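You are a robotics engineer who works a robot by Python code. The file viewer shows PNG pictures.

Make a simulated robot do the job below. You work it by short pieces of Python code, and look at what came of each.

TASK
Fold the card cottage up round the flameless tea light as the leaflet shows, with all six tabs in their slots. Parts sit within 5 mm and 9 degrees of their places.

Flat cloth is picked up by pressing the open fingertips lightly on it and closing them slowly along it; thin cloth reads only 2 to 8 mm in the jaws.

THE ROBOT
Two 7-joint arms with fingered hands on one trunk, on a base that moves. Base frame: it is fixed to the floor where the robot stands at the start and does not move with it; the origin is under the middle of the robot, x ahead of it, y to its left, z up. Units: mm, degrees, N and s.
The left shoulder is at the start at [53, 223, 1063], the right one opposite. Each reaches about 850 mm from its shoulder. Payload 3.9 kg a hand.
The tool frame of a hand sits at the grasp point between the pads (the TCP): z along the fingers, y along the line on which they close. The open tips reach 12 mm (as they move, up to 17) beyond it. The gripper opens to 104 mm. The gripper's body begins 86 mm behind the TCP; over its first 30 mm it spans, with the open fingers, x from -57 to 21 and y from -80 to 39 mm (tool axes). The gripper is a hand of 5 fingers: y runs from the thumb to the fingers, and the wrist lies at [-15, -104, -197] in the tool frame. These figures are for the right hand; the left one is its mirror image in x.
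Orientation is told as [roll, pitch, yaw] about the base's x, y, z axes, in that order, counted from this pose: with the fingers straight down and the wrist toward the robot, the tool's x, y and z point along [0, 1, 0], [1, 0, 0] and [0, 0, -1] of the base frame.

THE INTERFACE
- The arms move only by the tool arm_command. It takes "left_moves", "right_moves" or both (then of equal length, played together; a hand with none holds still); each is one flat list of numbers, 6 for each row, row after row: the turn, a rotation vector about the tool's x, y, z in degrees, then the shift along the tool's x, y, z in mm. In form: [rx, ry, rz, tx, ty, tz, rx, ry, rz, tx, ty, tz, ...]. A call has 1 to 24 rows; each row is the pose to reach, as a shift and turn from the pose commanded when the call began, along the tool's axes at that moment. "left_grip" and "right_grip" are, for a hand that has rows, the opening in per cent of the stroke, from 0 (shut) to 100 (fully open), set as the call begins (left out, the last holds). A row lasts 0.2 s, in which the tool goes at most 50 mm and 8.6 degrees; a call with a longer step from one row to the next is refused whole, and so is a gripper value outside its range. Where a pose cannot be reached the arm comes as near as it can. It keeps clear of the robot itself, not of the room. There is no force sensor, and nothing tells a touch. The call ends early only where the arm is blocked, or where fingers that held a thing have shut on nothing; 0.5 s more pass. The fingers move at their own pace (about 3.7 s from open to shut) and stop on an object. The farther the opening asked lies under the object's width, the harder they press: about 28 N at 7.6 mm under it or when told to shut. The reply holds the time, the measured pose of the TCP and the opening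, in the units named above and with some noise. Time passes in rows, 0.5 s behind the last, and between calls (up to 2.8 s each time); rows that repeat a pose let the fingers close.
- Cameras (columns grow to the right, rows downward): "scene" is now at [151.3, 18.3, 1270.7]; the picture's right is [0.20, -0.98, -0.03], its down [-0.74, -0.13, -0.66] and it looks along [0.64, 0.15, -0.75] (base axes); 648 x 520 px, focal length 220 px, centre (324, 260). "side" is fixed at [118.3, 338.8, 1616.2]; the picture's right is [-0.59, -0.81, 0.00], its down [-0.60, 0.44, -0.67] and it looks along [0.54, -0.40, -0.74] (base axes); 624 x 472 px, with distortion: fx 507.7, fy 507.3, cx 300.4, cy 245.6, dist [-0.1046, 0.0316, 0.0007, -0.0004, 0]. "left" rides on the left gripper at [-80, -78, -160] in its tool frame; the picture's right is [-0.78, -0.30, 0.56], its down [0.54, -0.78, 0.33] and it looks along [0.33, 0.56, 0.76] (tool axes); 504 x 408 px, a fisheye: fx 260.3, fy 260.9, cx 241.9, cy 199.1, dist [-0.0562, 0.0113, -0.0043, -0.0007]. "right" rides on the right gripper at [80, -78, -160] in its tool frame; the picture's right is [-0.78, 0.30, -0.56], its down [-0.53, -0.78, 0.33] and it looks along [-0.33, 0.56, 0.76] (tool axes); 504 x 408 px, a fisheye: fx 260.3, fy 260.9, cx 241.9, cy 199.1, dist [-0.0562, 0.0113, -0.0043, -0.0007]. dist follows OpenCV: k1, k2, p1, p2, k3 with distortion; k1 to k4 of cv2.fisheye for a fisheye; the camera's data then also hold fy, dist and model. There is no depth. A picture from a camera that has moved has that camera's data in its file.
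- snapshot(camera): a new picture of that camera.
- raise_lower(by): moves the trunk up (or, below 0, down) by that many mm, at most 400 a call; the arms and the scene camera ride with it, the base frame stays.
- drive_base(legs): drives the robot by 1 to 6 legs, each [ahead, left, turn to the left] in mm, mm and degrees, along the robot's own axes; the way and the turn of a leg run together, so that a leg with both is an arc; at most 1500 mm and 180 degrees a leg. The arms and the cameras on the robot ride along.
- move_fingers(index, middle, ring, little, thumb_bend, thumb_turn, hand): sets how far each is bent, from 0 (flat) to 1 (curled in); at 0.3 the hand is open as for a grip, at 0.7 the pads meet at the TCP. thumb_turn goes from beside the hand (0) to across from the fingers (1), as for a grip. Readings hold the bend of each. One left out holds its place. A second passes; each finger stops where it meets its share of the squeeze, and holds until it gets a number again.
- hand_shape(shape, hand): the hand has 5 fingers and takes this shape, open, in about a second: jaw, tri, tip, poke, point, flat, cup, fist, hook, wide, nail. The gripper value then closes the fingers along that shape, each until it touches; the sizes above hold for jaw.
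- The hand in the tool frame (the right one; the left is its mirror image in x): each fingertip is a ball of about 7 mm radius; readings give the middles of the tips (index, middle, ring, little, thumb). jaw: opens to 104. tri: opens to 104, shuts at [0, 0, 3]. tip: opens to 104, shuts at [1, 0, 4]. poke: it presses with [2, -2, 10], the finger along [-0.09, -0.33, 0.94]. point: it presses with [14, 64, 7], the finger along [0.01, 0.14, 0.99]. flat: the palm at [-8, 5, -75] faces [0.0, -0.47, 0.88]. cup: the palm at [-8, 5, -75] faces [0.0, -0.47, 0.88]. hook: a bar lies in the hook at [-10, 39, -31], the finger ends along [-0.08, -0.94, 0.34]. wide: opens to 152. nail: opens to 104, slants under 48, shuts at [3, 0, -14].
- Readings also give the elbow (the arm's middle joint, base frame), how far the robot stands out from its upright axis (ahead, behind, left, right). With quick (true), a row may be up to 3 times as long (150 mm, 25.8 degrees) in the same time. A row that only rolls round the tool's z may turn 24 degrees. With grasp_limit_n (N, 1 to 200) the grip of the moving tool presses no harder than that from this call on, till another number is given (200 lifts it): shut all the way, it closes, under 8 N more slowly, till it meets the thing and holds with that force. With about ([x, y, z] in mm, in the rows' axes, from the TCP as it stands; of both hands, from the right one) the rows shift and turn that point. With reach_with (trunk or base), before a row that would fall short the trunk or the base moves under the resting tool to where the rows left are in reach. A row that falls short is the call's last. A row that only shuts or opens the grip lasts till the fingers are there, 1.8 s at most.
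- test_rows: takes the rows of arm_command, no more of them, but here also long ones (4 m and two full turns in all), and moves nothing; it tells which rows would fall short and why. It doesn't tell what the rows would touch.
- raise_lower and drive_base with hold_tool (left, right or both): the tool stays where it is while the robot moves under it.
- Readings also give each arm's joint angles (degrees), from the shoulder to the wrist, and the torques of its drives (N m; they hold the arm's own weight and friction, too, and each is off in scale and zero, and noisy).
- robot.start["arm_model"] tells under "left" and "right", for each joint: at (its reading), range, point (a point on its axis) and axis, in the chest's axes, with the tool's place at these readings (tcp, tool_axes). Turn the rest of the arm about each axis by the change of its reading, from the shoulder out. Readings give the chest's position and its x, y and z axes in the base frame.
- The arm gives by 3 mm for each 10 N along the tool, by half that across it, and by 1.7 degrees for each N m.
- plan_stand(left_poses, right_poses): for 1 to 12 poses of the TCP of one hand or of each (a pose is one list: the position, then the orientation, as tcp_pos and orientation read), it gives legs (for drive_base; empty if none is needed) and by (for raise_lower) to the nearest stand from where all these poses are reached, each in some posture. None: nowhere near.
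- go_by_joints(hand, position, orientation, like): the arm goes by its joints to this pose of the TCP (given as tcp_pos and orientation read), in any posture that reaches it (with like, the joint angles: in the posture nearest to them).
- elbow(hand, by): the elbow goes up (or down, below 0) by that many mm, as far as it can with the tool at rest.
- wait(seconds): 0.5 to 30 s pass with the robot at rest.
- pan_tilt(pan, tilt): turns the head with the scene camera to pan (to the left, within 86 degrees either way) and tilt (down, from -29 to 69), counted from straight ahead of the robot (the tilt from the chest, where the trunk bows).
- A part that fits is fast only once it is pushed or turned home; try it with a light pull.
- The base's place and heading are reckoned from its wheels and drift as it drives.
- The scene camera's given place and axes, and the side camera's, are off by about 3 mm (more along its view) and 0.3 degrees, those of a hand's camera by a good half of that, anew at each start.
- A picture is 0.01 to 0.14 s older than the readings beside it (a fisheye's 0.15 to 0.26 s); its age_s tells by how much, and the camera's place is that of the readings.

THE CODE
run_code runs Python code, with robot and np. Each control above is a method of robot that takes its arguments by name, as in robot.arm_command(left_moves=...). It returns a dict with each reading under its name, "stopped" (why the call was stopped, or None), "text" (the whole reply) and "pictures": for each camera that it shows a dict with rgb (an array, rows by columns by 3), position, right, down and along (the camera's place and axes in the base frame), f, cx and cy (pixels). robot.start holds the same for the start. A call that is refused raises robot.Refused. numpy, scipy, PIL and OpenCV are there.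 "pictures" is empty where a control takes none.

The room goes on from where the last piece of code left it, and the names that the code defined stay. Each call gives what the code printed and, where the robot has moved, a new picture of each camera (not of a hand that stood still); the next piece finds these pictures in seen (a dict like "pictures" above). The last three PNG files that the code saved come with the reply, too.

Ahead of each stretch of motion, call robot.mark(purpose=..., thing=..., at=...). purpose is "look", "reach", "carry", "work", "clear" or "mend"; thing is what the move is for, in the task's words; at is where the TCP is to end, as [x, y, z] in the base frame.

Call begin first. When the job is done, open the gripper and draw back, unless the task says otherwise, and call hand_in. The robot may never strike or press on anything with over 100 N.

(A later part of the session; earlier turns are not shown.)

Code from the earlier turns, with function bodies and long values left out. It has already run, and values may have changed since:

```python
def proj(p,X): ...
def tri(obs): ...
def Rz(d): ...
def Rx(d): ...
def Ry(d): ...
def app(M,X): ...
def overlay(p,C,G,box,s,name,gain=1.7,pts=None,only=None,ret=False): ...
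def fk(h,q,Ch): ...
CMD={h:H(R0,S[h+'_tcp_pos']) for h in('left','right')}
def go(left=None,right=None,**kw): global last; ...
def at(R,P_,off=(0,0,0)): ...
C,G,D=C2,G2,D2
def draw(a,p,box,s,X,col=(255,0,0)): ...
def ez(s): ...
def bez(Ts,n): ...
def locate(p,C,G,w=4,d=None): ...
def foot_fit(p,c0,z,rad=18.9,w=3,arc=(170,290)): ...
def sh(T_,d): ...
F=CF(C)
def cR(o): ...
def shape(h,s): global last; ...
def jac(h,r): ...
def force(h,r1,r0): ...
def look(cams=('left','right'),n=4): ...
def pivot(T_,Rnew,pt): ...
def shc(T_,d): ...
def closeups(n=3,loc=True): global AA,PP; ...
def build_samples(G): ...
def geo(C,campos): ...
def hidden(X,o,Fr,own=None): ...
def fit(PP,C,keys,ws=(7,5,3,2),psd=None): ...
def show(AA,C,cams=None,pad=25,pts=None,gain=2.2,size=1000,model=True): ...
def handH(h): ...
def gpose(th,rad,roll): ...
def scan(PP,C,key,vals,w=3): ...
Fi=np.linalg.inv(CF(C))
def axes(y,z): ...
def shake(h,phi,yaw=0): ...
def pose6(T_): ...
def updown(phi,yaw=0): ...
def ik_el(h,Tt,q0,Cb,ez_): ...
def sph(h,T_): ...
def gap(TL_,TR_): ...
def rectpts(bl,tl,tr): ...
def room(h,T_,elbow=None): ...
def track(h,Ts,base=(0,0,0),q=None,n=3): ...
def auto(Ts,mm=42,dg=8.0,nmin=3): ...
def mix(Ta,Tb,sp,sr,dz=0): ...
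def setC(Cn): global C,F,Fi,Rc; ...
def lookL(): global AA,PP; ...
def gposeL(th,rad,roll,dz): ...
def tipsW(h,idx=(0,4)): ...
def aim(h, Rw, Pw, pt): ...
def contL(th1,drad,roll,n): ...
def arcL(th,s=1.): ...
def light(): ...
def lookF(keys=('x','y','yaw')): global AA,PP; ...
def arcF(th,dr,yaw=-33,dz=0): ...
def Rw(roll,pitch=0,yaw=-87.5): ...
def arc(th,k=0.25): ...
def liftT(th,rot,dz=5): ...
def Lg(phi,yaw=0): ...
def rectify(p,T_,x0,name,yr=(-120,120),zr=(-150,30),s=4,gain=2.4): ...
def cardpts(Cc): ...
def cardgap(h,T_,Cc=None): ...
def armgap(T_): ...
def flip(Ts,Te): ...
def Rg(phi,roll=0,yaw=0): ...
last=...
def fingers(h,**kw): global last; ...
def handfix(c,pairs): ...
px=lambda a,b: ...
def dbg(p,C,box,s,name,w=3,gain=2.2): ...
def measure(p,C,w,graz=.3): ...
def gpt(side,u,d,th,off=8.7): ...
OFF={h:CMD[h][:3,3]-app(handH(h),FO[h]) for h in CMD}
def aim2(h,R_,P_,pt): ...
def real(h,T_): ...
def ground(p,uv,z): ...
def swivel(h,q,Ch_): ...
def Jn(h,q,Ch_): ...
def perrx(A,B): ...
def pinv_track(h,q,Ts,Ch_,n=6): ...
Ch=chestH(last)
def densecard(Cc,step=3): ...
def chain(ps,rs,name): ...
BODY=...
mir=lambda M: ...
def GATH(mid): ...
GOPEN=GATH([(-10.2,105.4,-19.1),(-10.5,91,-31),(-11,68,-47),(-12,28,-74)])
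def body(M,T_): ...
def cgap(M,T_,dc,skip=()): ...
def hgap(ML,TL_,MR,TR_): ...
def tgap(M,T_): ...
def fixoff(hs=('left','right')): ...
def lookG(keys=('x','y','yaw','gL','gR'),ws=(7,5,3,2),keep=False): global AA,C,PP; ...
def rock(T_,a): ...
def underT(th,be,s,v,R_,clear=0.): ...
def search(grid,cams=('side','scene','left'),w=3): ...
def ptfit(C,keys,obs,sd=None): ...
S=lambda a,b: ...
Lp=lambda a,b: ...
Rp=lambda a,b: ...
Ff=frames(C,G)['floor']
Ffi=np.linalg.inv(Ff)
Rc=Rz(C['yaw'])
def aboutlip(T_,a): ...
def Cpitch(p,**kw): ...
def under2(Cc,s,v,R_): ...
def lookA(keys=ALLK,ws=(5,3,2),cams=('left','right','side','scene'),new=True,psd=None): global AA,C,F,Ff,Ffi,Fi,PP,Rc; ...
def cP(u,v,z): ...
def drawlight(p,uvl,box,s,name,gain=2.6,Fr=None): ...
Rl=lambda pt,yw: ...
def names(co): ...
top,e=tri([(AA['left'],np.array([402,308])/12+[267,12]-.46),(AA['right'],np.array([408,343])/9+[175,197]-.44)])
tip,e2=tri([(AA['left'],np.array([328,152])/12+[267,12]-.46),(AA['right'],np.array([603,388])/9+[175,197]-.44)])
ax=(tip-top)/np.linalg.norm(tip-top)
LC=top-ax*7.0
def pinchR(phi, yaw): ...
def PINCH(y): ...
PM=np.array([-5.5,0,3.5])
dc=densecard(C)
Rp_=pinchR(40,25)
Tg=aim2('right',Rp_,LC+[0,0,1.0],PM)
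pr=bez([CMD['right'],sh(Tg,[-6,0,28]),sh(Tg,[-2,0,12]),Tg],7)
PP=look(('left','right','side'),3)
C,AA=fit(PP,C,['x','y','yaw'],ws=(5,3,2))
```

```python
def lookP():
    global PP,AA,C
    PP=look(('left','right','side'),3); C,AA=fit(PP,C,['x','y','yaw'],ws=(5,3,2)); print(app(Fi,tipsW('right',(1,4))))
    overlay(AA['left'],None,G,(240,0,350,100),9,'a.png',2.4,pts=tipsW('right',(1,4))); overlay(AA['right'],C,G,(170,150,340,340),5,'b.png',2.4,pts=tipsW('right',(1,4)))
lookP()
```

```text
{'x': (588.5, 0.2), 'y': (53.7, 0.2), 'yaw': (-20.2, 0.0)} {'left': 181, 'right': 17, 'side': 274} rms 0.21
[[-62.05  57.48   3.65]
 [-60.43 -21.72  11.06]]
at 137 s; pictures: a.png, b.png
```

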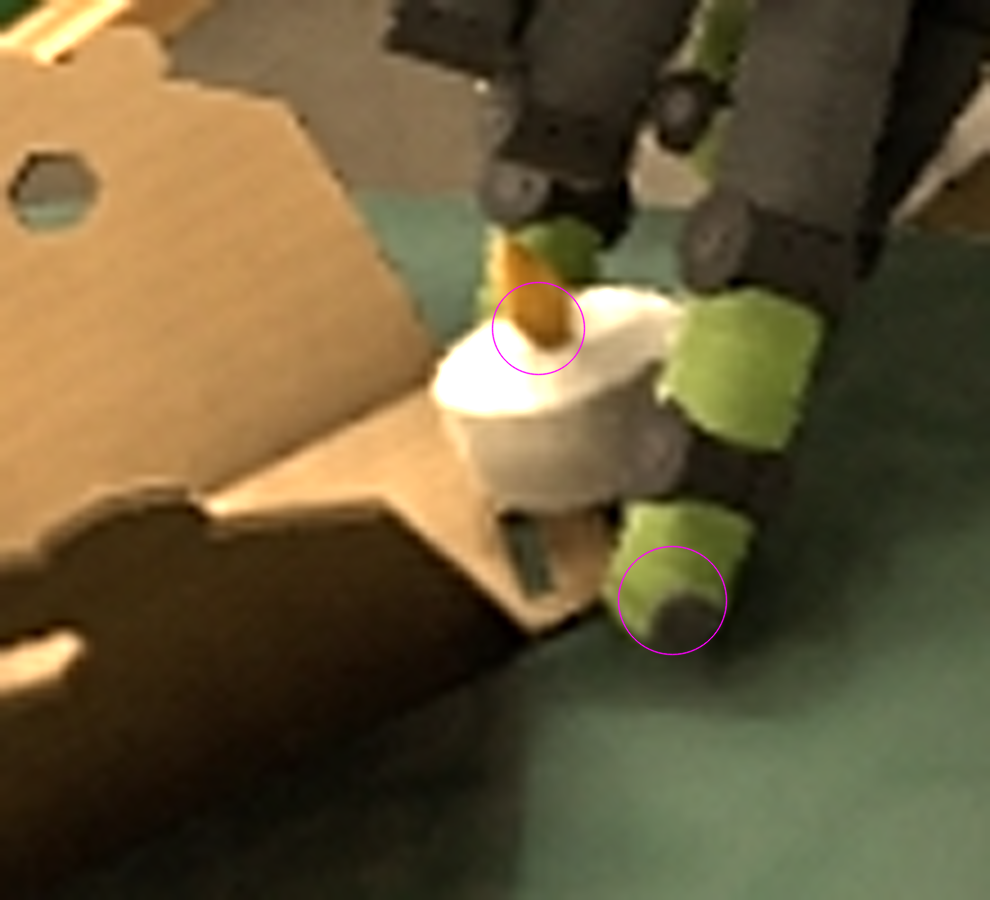

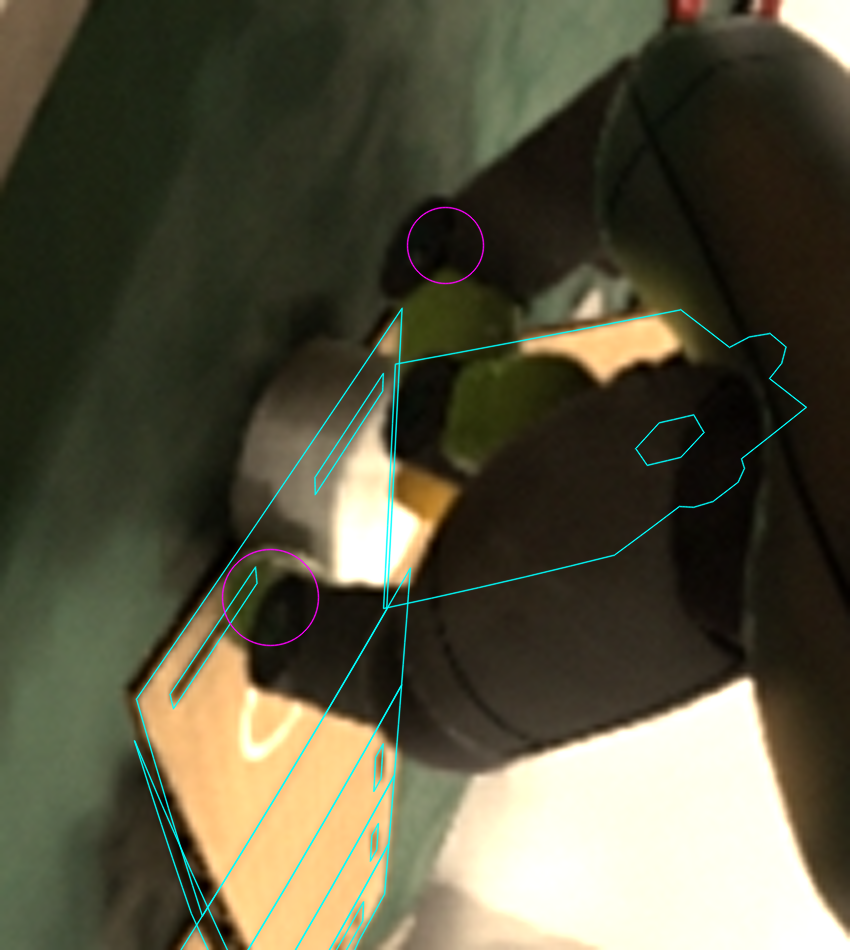

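```python
tb_=np.array(last['right_fingertips'][4]); Ta=CMD['right'].copy()
r=go(right=[pivot(Ta,Rc@Rx(a)@Rc.T@Ta[:3,:3],tb_) for a in(2.5,3.5)])
fingers('right',middle=0.58)
lookP()
```

```text
t 138.4 stopped None
left tcp [691.3, 272.3, 786.4] [-0.2, -8.2, -92.1] err [-1.31 -3.56  2.81 -0.19  0.21 -0.13] open 0.1
   q [54.5, 47.6, -27.9, 69.7, 98.6, -93.4, -76.2] tau [15.53, 7.6, 5.08, 3.52, 0.99, 0.19, -0.07]
   bend [0.01, 0.0, 0.01, 0.0, 0.7, 0.0] tips [[-10.9, 94.3, -21.2], [10.3, 106.1, -19.5], [31.1, 96.7, -24.0], [54.8, 75.2, -36.8], [-40.3, 56.4, -46.7]]
right tcp [527.1, 71.4, 794.3] [-50.1, 5.1, 81.7] err [ 1.19  0.18  1.1   0.27  0.04 -0.33] open 47.6
   q [62.5, 10.8, -87.6, 124.1, 6.6, -80.7, -3.4] tau [9.12, -3.63, 4.94, 2.6, -0.78, 0.38, 0.12]
   bend [1.0, 0.31, 1.0, 1.0, 0.62, 1.0] tips [[6.1, -6.0, -58.2], [-9.0, 49.4, 15.4], [-24.8, -9.4, -62.1], [-35.8, -9.6, -66.7], [0.0, -19.2, 3.4]]
t 139.4 stopped None
right tcp [527.1, 73.1, 792.5] [-50.2, 5.2, 81.7] err [ 1.19  1.88 -0.7   0.16 -0.05 -0.32] open 47.6
   q [62.6, 10.7, -87.6, 124.1, 6.6, -80.8, -3.4] tau [9.05, -4.05, 4.86, 2.8, -0.89, 0.6, 0.17]
   bend [1.0, 0.3, 1.0, 1.0, 0.62, 1.0] tips [[6.1, -6.0, -58.2], [-11.0, 50.6, 13.4], [-24.8, -9.4, -62.1], [-35.8, -9.6, -66.7], [0.0, -19.2, 3.4]]
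{'x': (588.8, 0.2), 'y': (50.3, 0.2), 'yaw': (-19.7, 0.0)} {'left': 185, 'right': 21, 'side': 269} rms 0.22
[[-59.8   48.87   6.62]
 [-60.07 -22.37  10.87]]
at 139 s; pictures: scene, right, side, a.png, b.png
```

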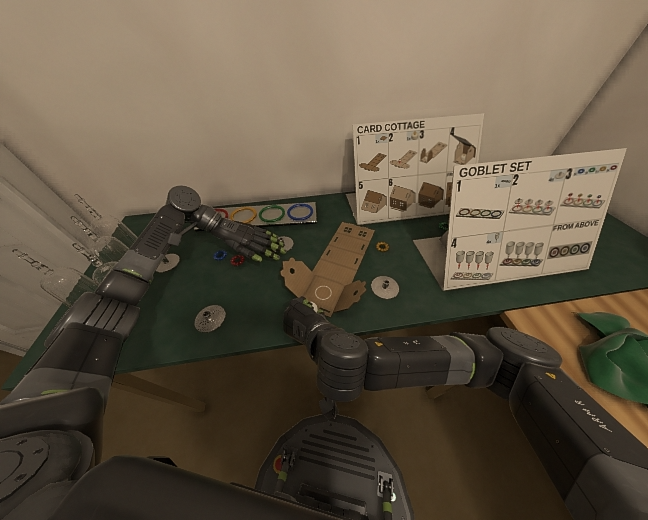

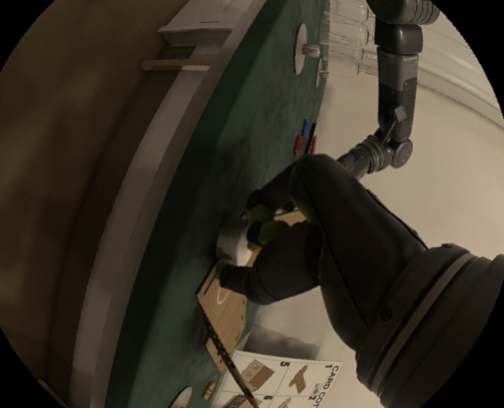

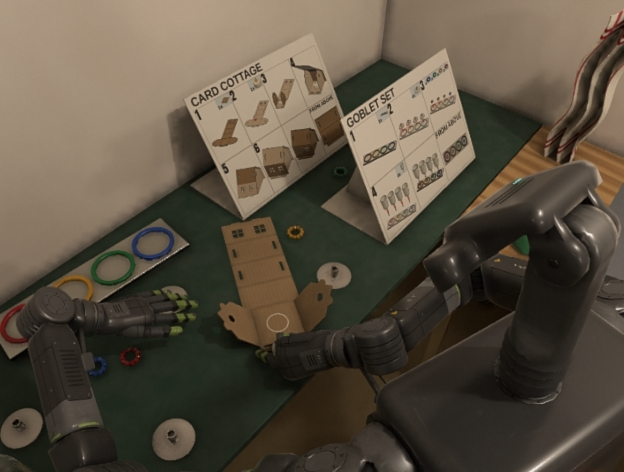

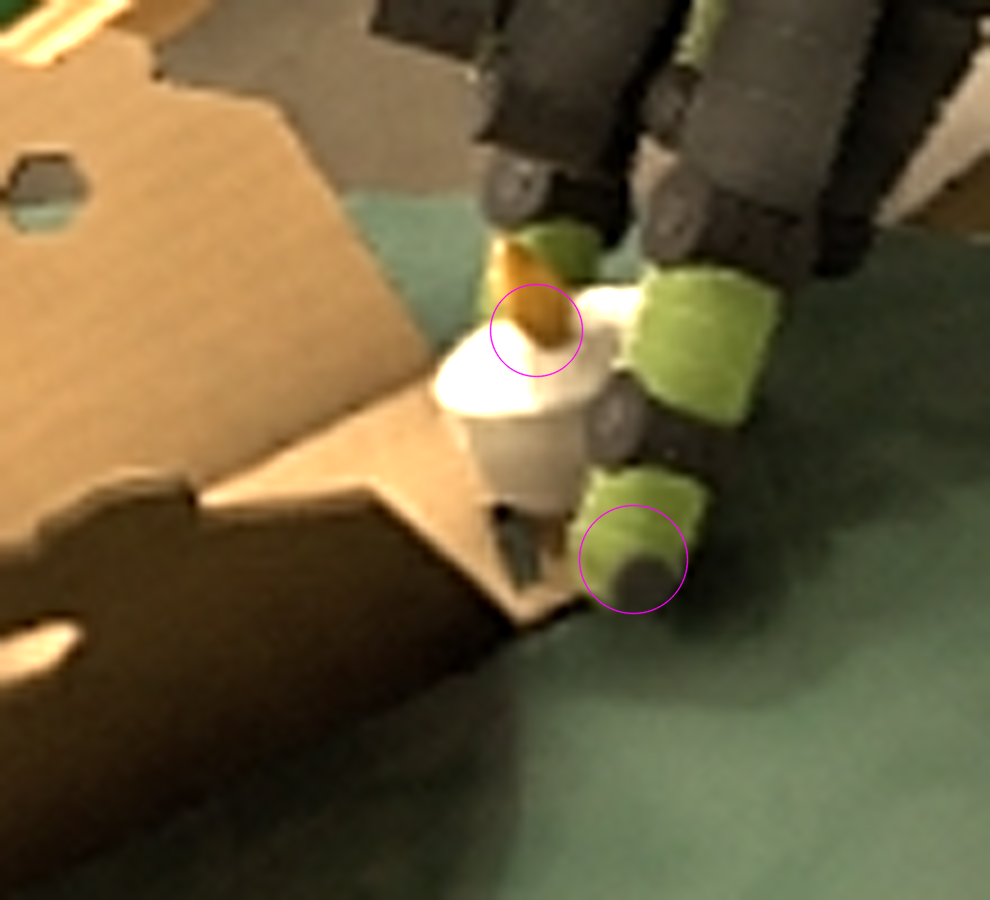

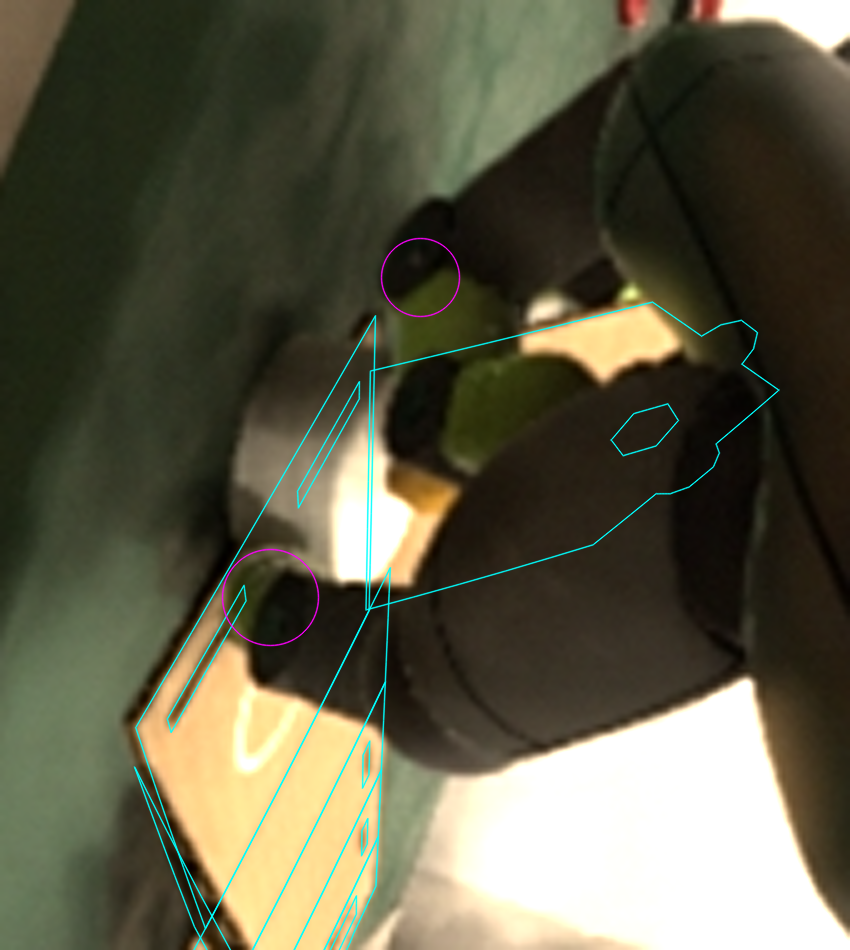

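```python
fingers('right',middle=0.45)
r=go(right=[pivot(Ta,Rc@Rx(a)@Rc.T@Ta[:3,:3],tb_) for a in(8,11,11,8,3.5,1.2)])
if last['right_bend'][1]>.4:
    fingers('right',middle=0.6)
lookP()
```

```text
t 140.7 stopped None
right tcp [527.1, 73.2, 792.6] [-50.2, 5.2, 81.7] err [ 1.19  1.98 -0.6   0.16 -0.05 -0.32] open 47.6
   q [62.6, 10.7, -87.6, 124.1, 6.6, -80.8, -3.4] tau [8.64, -3.38, 4.82, 2.76, -0.9, 0.58, 0.17]
   bend [1.0, 0.28, 1.0, 1.0, 0.62, 1.0] tips [[6.1, -6.0, -58.2], [-10.5, 59.4, 11.7], [-24.8, -9.4, -62.1], [-35.8, -9.6, -66.7], [0.0, -19.2, 3.4]]
t 142.4 stopped None
left tcp [691.3, 272.2, 786.4] [-0.2, -8.2, -92.1] err [-1.31 -3.66  2.81 -0.19  0.21 -0.13] open 0.1
   q [54.6, 47.7, -27.8, 70.0, 98.6, -93.5, -76.0] tau [15.43, 7.0, 5.15, 3.68, 1.0, 0.17, -0.09]
   bend [0.01, 0.0, 0.01, 0.0, 0.7, 0.0] tips [[-11.8, 94.2, -21.1], [10.3, 106.1, -19.5], [31.1, 96.7, -24.0], [54.8, 75.2, -36.8], [-40.3, 56.4, -46.7]]
right tcp [527.4, 72.8, 792.3] [-49.9, 7.6, 82.0] err [ 1.49  1.58 -0.16 -0.02 -0.21 -0.05] open 47.6
   q [64.4, 9.8, -87.9, 123.6, 9.3, -82.4, -4.1] tau [9.07, -3.74, 5.28, 2.58, -0.85, 0.53, 0.2]
   bend [1.0, 0.18, 1.0, 1.0, 0.62, 1.0] tips [[6.1, -6.0, -58.2], [-12.6, 75.0, 6.0], [-24.8, -9.4, -62.1], [-35.8, -9.6, -66.7], [0.0, -19.2, 3.4]]
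{'x': (588.8, 0.2), 'y': (50.4, 0.2), 'yaw': (-19.7, 0.0)} {'left': 186, 'right': 19, 'side': 272} rms 0.21
[[-69.44  72.64   6.6 ]
 [-59.43 -21.8   11.1 ]]
at 142 s; pictures: scene, side, a.png, b.png
```

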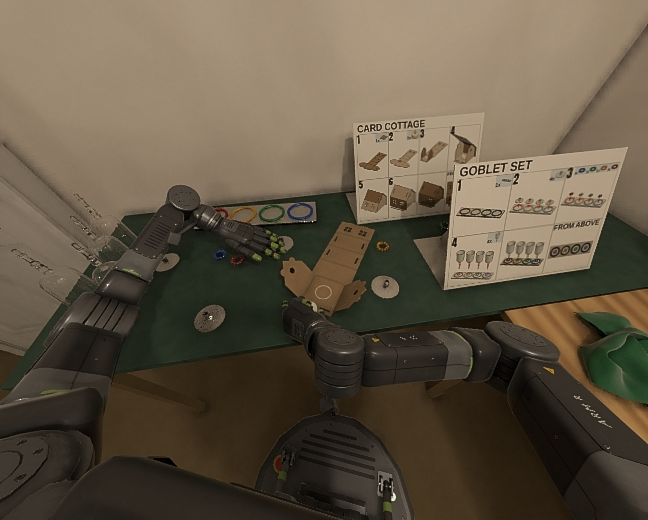

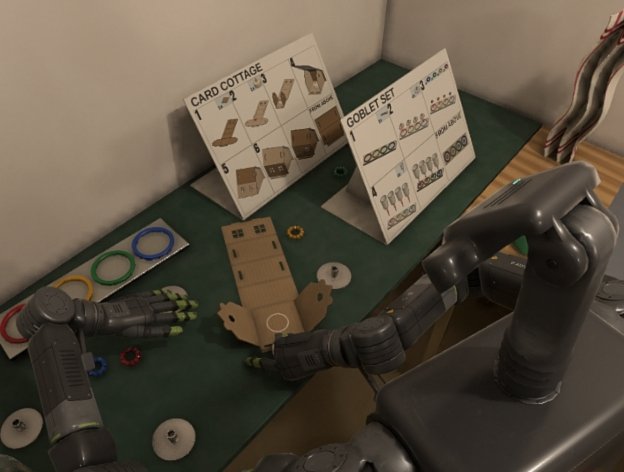

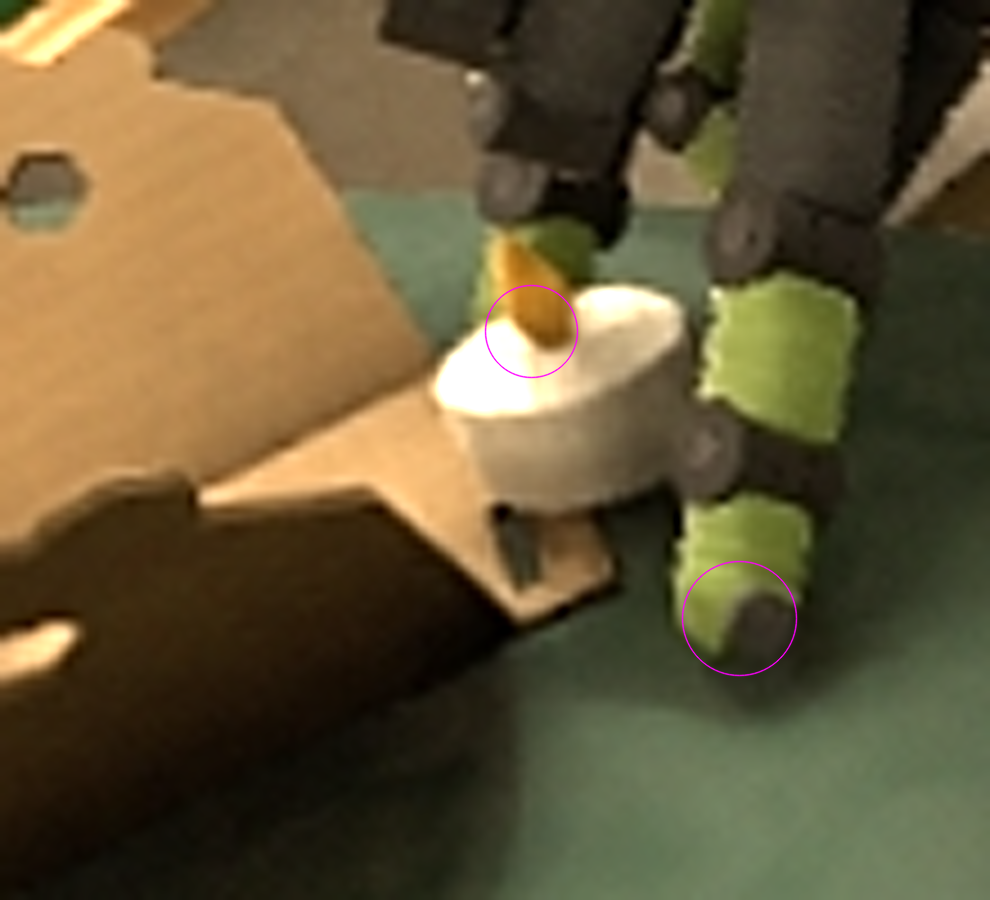

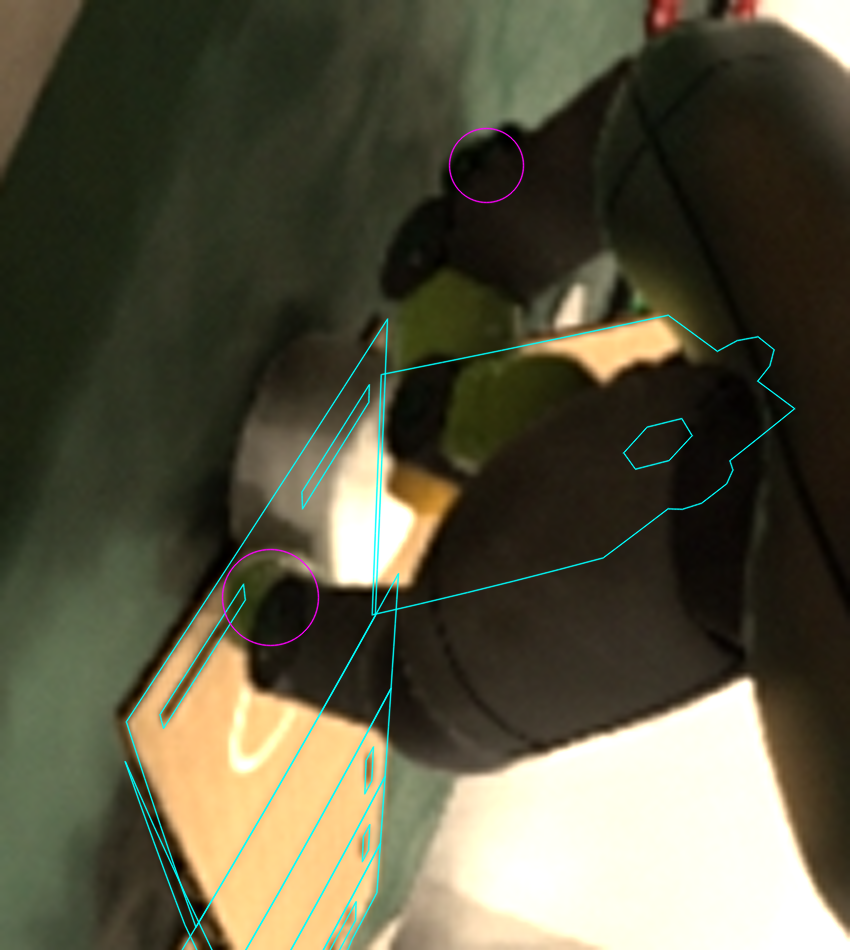

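```python
r=go(right=[pivot(Ta,Rc@Rx(2.5)@Rc.T@Ta[:3,:3],tb_)],grasp_limit_n=200)
fingers('right',middle=0.535)
lookP()
```

```text
t 143.1 stopped None
left tcp [691.2, 272.2, 786.4] [-0.2, -8.2, -92.1] err [-1.41 -3.66  2.81 -0.19  0.21 -0.13] open 0.1
   q [54.6, 47.7, -27.8, 70.0, 98.7, -93.5, -76.0] tau [15.75, 7.12, 4.93, 3.53, 1.01, 0.17, -0.08]
   bend [0.01, 0.0, 0.01, 0.0, 0.7, 0.0] tips [[-11.8, 94.2, -21.1], [10.3, 106.1, -19.5], [31.1, 96.7, -24.0], [54.8, 75.2, -36.8], [-40.3, 56.4, -46.7]]
right tcp [527.1, 70.6, 793.8] [-50.1, 6.5, 81.9] err [ 1.19 -0.62  0.92 -0.18 -0.11 -0.12] open 47.6
   q [64.0, 10.3, -87.9, 123.9, 8.3, -81.5, -3.6] tau [8.85, -3.8, 4.82, 2.69, -0.93, 0.61, 0.15]
   bend [1.0, 0.19, 1.0, 1.0, 0.62, 1.0] tips [[6.1, -6.0, -58.2], [-12.6, 75.0, 6.0], [-24.8, -9.4, -62.1], [-35.8, -9.6, -66.7], [0.0, -19.2, 3.4]]
t 144.4 stopped None
right tcp [527.0, 70.8, 794.0] [-50.1, 6.5, 82.0] err [ 1.09 -0.42  1.12 -0.18 -0.11 -0.02] open 47.6
   q [64.0, 10.3, -87.9, 123.9, 8.3, -81.5, -3.6] tau [8.87, -3.48, 4.96, 2.82, -0.91, 0.55, 0.18]
   bend [1.0, 0.4, 1.0, 1.0, 0.62, 1.0] tips [[6.1, -6.0, -58.2], [-10.8, 42.0, 10.5], [-24.8, -9.4, -62.1], [-35.8, -9.6, -66.7], [0.0, -19.2, 3.4]]
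{'x': (588.8, 0.2), 'y': (50.3, 0.2), 'yaw': (-19.7, 0.0)} {'left': 186, 'right': 22, 'side': 269} rms 0.22
[[-60.41  39.86   8.26]
 [-59.6  -22.61  11.37]]
at 144 s; pictures: scene, side, a.png, b.png
```

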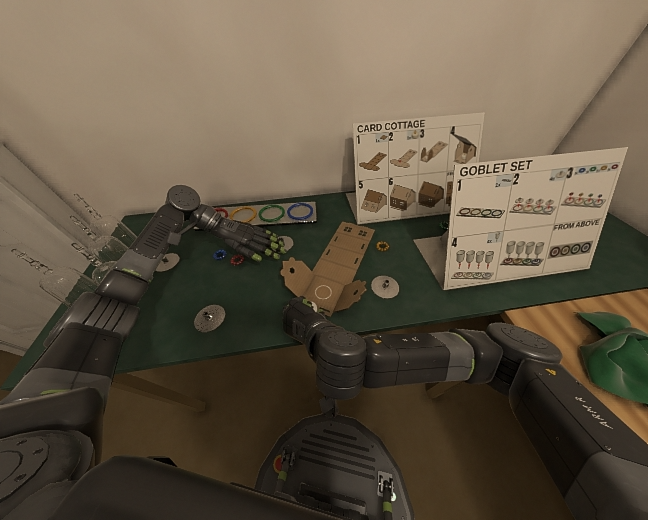

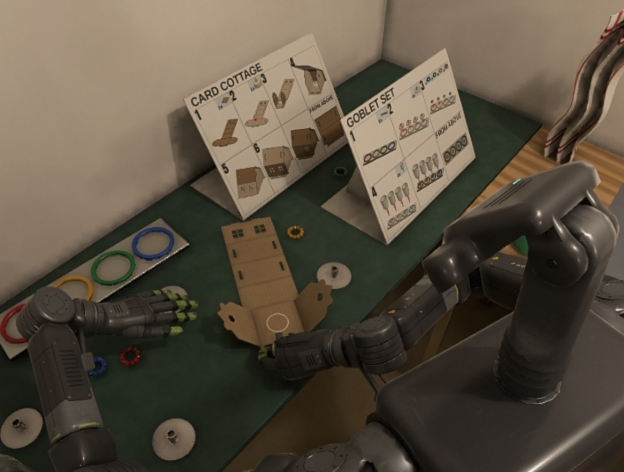

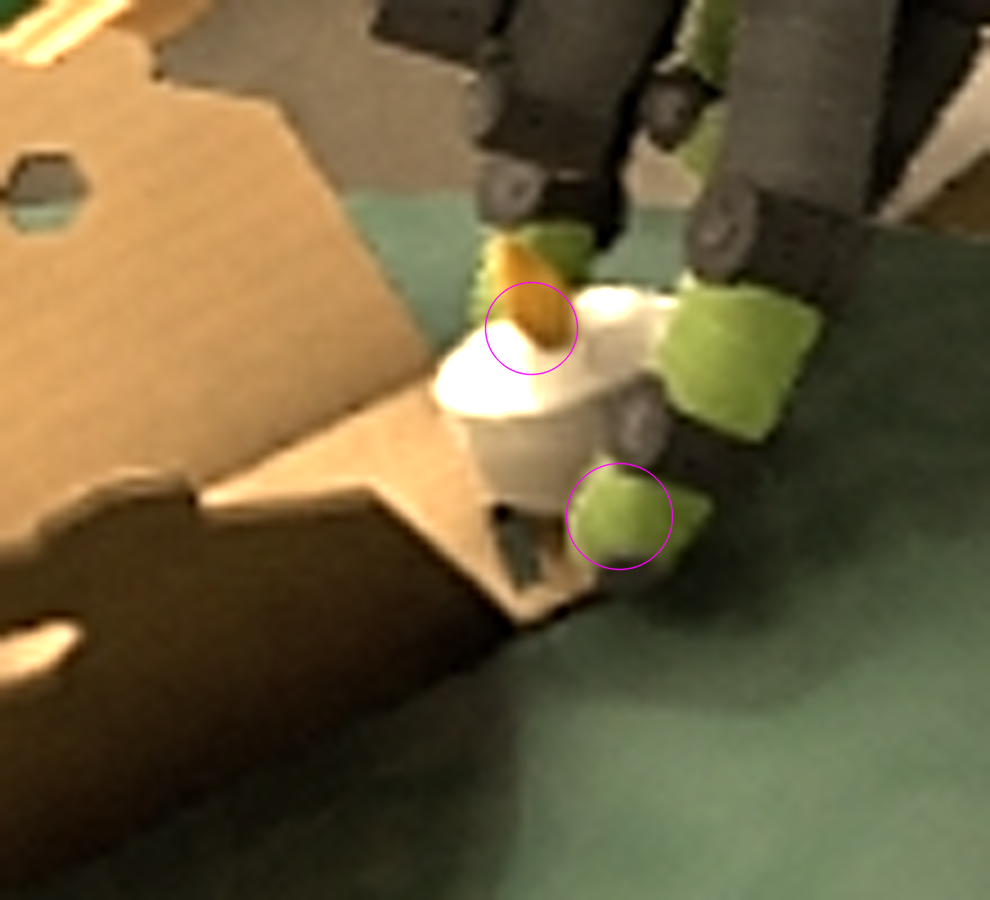

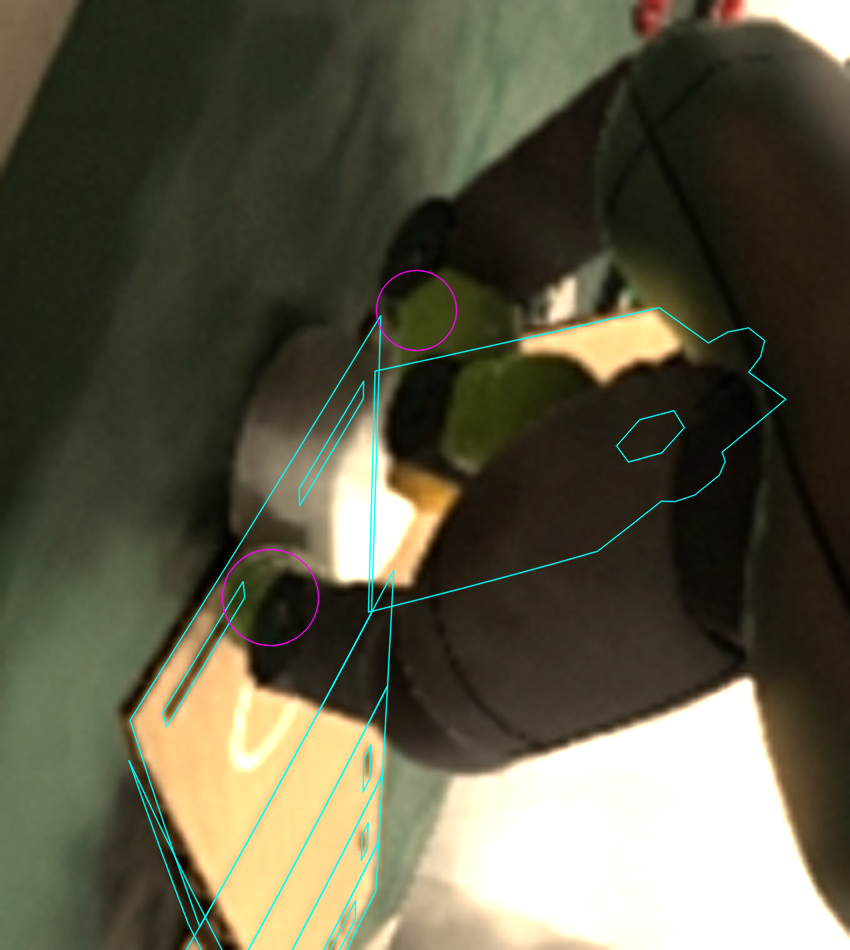

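```python
r=go(right=[pivot(Ta,Rc@Rx(3.2)@Rc.T@Ta[:3,:3],tb_)])
lookP()
```

```text
t 145.1 stopped None
left tcp [691.3, 272.2, 786.4] [-0.2, -8.2, -92.1] err [-1.31 -3.66  2.81 -0.19  0.21 -0.13] open 0.1
   q [54.6, 47.7, -27.8, 70.0, 98.7, -93.5, -76.0] tau [15.59, 7.11, 5.09, 3.45, 1.01, 0.18, -0.08]
   bend [0.01, 0.0, 0.01, 0.0, 0.7, 0.0] tips [[-10.8, 92.7, -21.3], [10.3, 106.1, -19.5], [31.1, 96.7, -24.0], [54.8, 75.2, -36.8], [-40.3, 56.4, -46.7]]
right tcp [527.3, 70.6, 794.1] [-50.4, 5.3, 81.9] err [ 1.39 -0.62  1.    0.31 -0.34 -0.1 ] open 47.6
   q [63.5, 10.9, -88.0, 124.3, 7.2, -80.6, -3.2] tau [8.44, -3.58, 4.7, 2.74, -0.89, 0.53, 0.15]
   bend [1.0, 0.49, 1.0, 1.0, 0.63, 1.0] tips [[6.1, -6.0, -58.2], [-11.7, 33.1, 6.2], [-24.8, -9.4, -62.1], [-35.8, -9.6, -66.7], [0.0, -19.2, 3.4]]
{'x': (588.8, 0.2), 'y': (50.4, 0.2), 'yaw': (-19.7, 0.0)} {'left': 180, 'right': 22, 'side': 268} rms 0.22
[[-61.42  30.65  13.64]
 [-59.77 -22.94  11.32]]
at 145 s; pictures: scene, side, a.png, b.png
```

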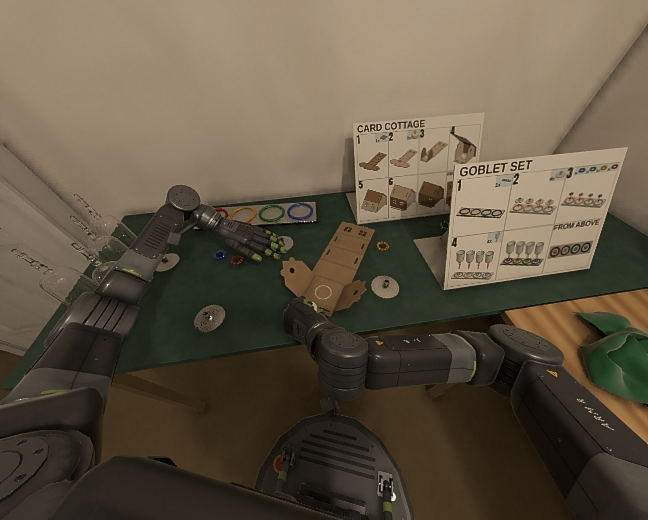

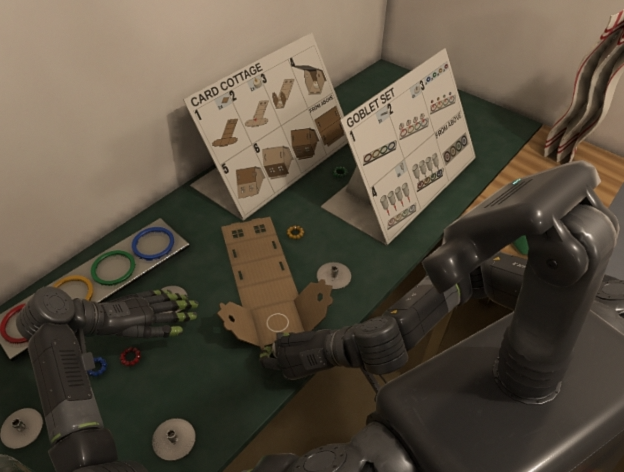

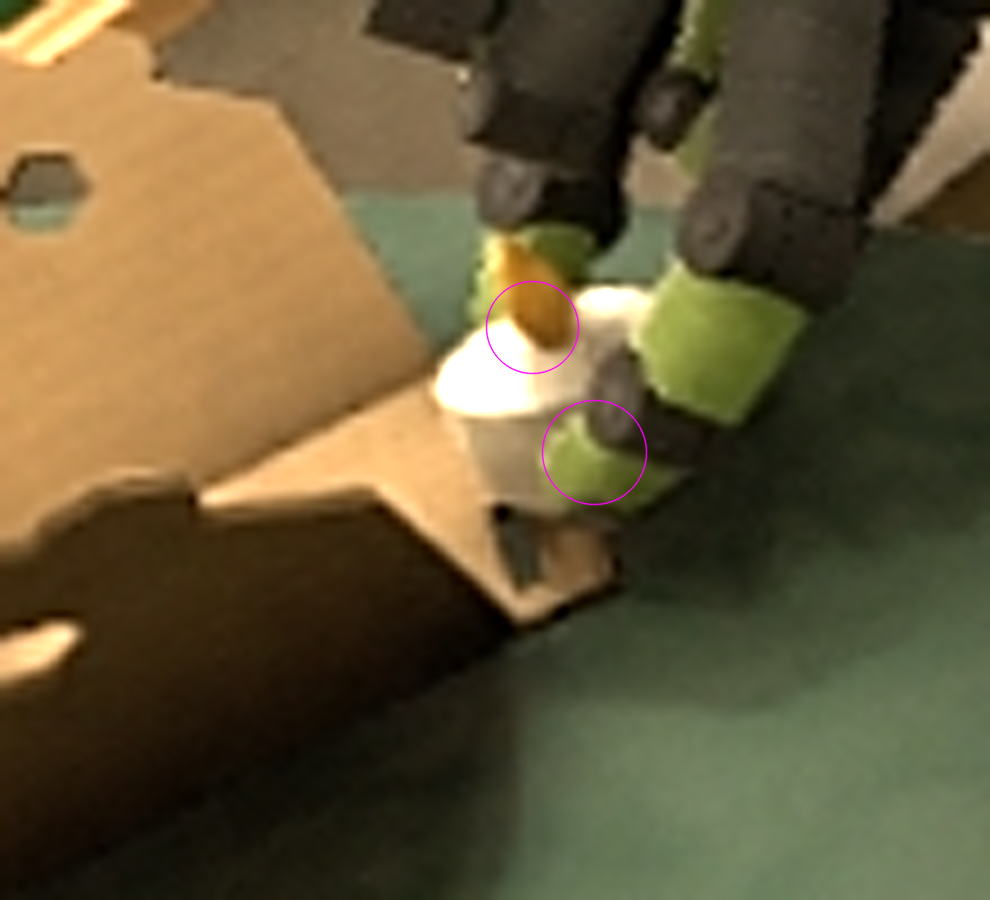

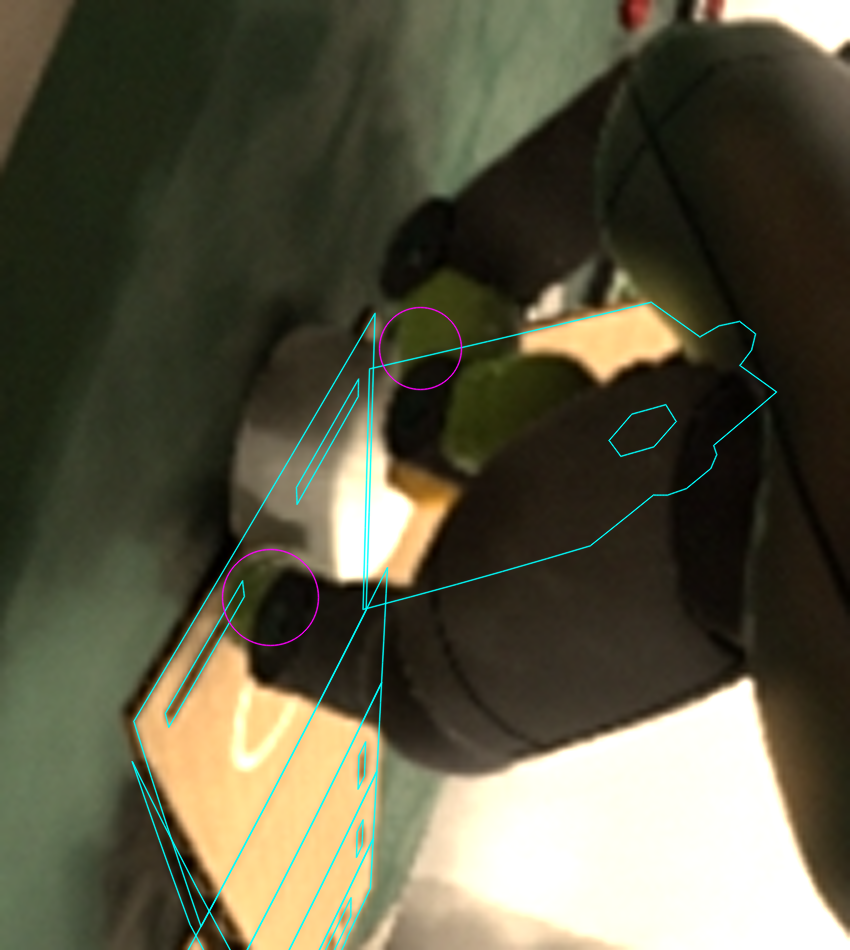

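```python
pmid=np.array(last['right_fingertips'])[[1,4]].mean(0); Ta=CMD['right'].copy(); now=app(Fi,tipsW('right',(1,4)).mean(0)); print(now)
d_=np.array([0.8,-0.5,14.6])-now
Tb=shc(pivot(Ta,Rc@Ry(7)@Rc.T@Ta[:3,:3],pmid),d_)
pr=bez([Ta,sh(Ta,[0,0,12]),sh(Tb,[0,0,7]),Tb],8)
robot.mark(purpose="mend",thing="flameless tea light",at=[float(x) for x in Tb[:3,3]])
r=go(right=pr+pr[-1:])
def lookLight(guess=(0,0)):
    global PP,AA,C,Ff,Ffi
    PP=look(('left','right','side'),3); C,AA=fit(PP,C,['x','y','yaw'],ws=(5,3,2)); setC(C); Ff=F; Ffi=Fi; print(app(Fi,tipsW('right',(1,4))))
    for c,n_,w in(('left','a',32),('right','b',50),('side','c',25)):
        u=proj(AA[c],cP(0,0,12)); b=(int(u[0])-w,max(0,int(u[1])-w),int(u[0])+w,int(u[1])+w); drawlight(AA[c],guess,b,380/w,n_+'.png',2.4)
lookLight()
```

```text
[-60.6    3.86  12.48]
t 147.0 stopped None
left tcp [691.2, 272.3, 786.3] [-0.3, -8.2, -92.1] err [-1.41 -3.56  2.71 -0.19  0.3  -0.14] open 0.1
   q [54.6, 47.7, -27.8, 70.0, 98.7, -93.5, -76.0] tau [15.69, 7.29, 5.07, 3.71, 1.0, 0.18, -0.05]
   bend [0.01, 0.0, 0.01, 0.0, 0.7, 0.0] tips [[-10.8, 92.7, -21.3], [10.3, 106.1, -19.5], [31.1, 96.7, -24.0], [54.8, 75.2, -36.8], [-40.3, 56.4, -46.7]]
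right tcp [584.2, 46.0, 795.6] [-43.5, 4.1, 82.6] err [ 2.2   0.03 -0.33  0.01 -0.25  0.01] open 46.8
   q [67.0, 16.7, -80.1, 117.6, 22.8, -69.5, -8.7] tau [9.97, -1.98, 5.22, 2.71, -0.86, 0.81, 0.14]
   bend [1.0, 0.51, 1.0, 1.0, 0.63, 1.0] tips [[6.1, -6.0, -58.2], [-12.3, 30.2, 7.0], [-24.8, -9.4, -62.1], [-35.8, -9.6, -66.7], [-1.0, -17.0, 2.8]]
{'x': (589.0, 0.2), 'y': (50.3, 0.2), 'yaw': (-19.7, 0.1)} {'left': 171, 'right': 63, 'side': 258} rms 0.22
[[  0.27  27.78  15.39]
 [ -0.57 -20.91  14.11]]
at 147 s; pictures: scene, right, side, a.png, b.png, c.png
```

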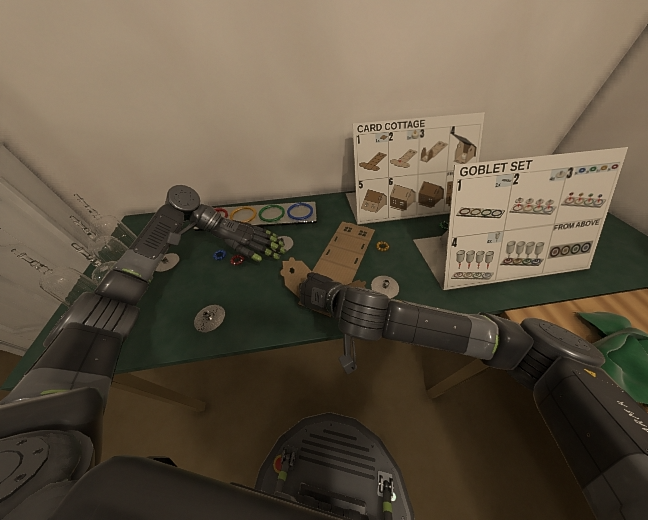

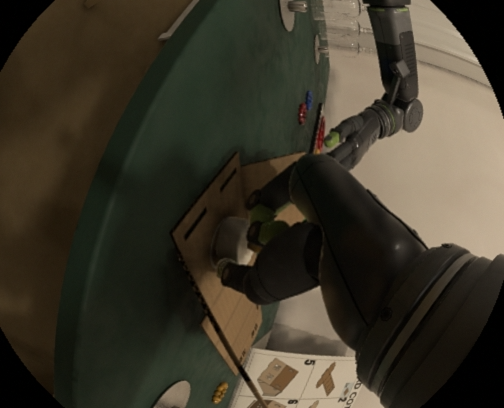

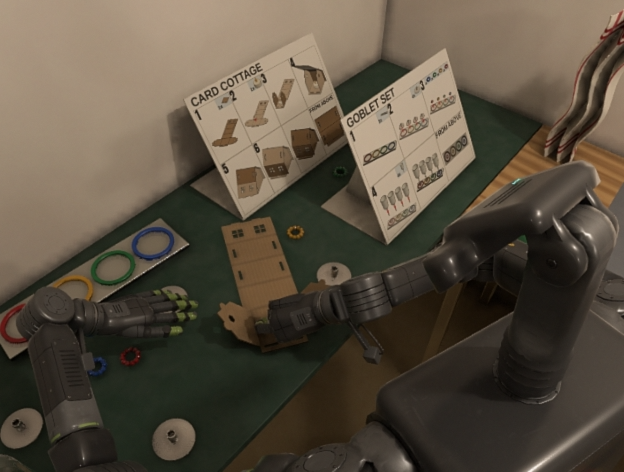

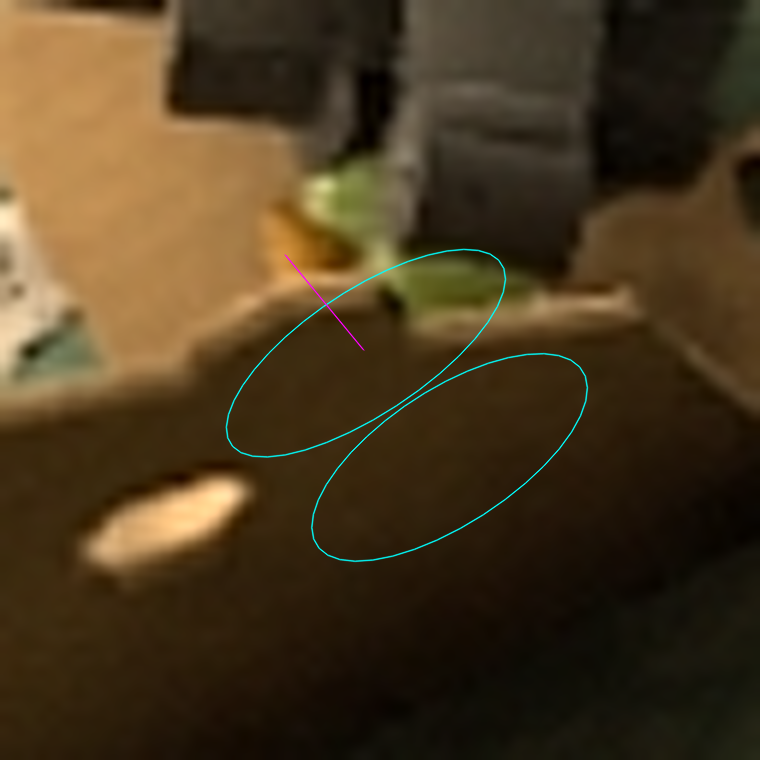

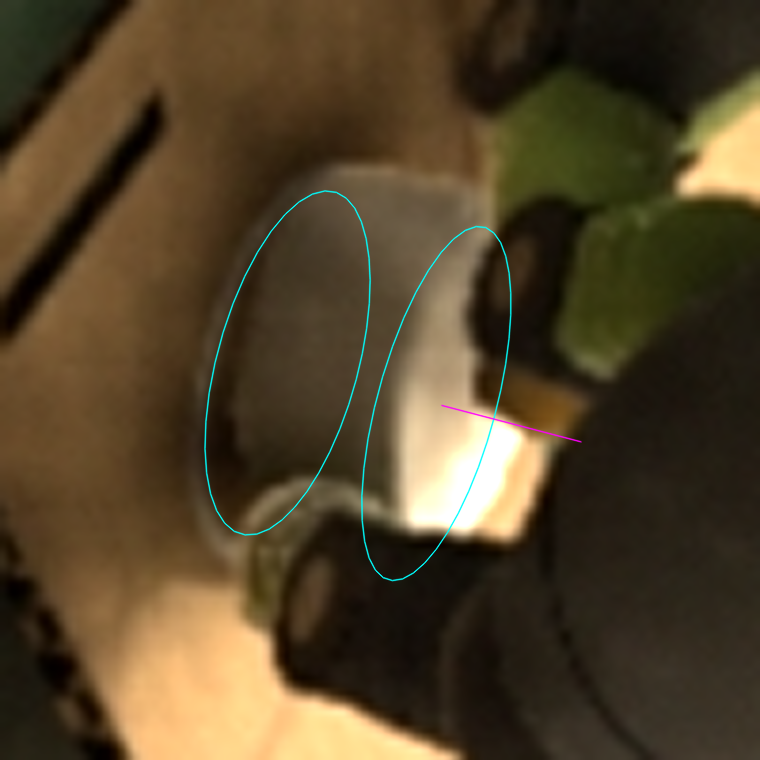

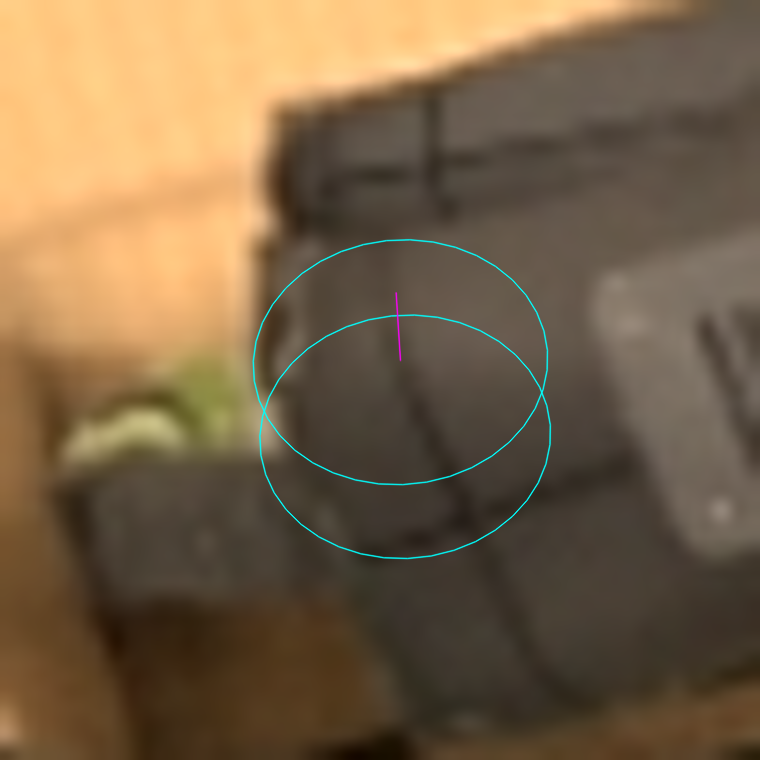

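```python
Tb=CMD['right'].copy()
r=go(right=[shc(Tb,[-.8,-2.8,-.3]),shc(Tb,[-.9,-3.3,-1.5]),shc(Tb,[-.9,-3.3,-2.2])])
fingers('right',middle=0.43,thumb_bend=0.52)
lookLight((-2,0))
```

```text
t 147.9 stopped None
left tcp [691.3, 272.4, 786.3] [-0.2, -8.2, -92.1] err [-1.31 -3.46  2.71 -0.19  0.21 -0.13] open 0.1
   q [54.6, 47.7, -27.8, 70.0, 98.7, -93.5, -76.1] tau [15.77, 6.98, 5.07, 3.69, 1.03, 0.17, -0.05]
   bend [0.01, 0.0, 0.01, 0.0, 0.7, 0.0] tips [[-10.7, 94.4, -20.0], [10.3, 106.1, -19.5], [31.1, 96.7, -24.0], [54.8, 75.2, -36.8], [-40.3, 56.4, -46.7]]
right tcp [582.2, 43.7, 794.4] [-43.6, 4.2, 82.5] err [ 2.16  0.53  0.67 -0.1  -0.34 -0.09] open 46.8
   q [66.6, 17.3, -80.2, 118.2, 22.5, -69.4, -8.7] tau [9.99, -1.76, 5.28, 2.76, -0.81, 0.73, 0.19]
   bend [1.0, 0.51, 1.0, 1.0, 0.63, 1.0] tips [[6.1, -6.0, -58.2], [-12.3, 30.2, 7.0], [-24.8, -9.4, -62.1], [-35.8, -9.6, -66.7], [-1.0, -17.0, 2.8]]
t 149.1 stopped None
right tcp [582.2, 43.6, 794.5] [-43.6, 4.2, 82.5] err [ 2.16  0.43  0.77 -0.1  -0.34 -0.09] open 51.1
   q [66.6, 17.3, -80.2, 118.2, 22.5, -69.4, -8.7] tau [10.18, -2.62, 5.32, 2.53, -0.77, 0.72, 0.16]
   bend [1.0, 0.43, 1.0, 1.0, 0.55, 1.0] tips [[6.1, -6.0, -58.2], [-10.5, 42.4, 3.6], [-24.8, -9.4, -62.1], [-35.8, -9.6, -66.7], [0.0, -32.0, 2.6]]
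{'x': (586.7, 0.2), 'y': (45.4, 0.2), 'yaw': (-18.9, 0.1)} {'left': 185, 'right': 59, 'side': 262} rms 0.23
[[ -5.58  40.22  13.4 ]
 [  0.95 -34.63  12.29]]
at 149 s; pictures: scene, right, side, a.png, b.png, c.png
```

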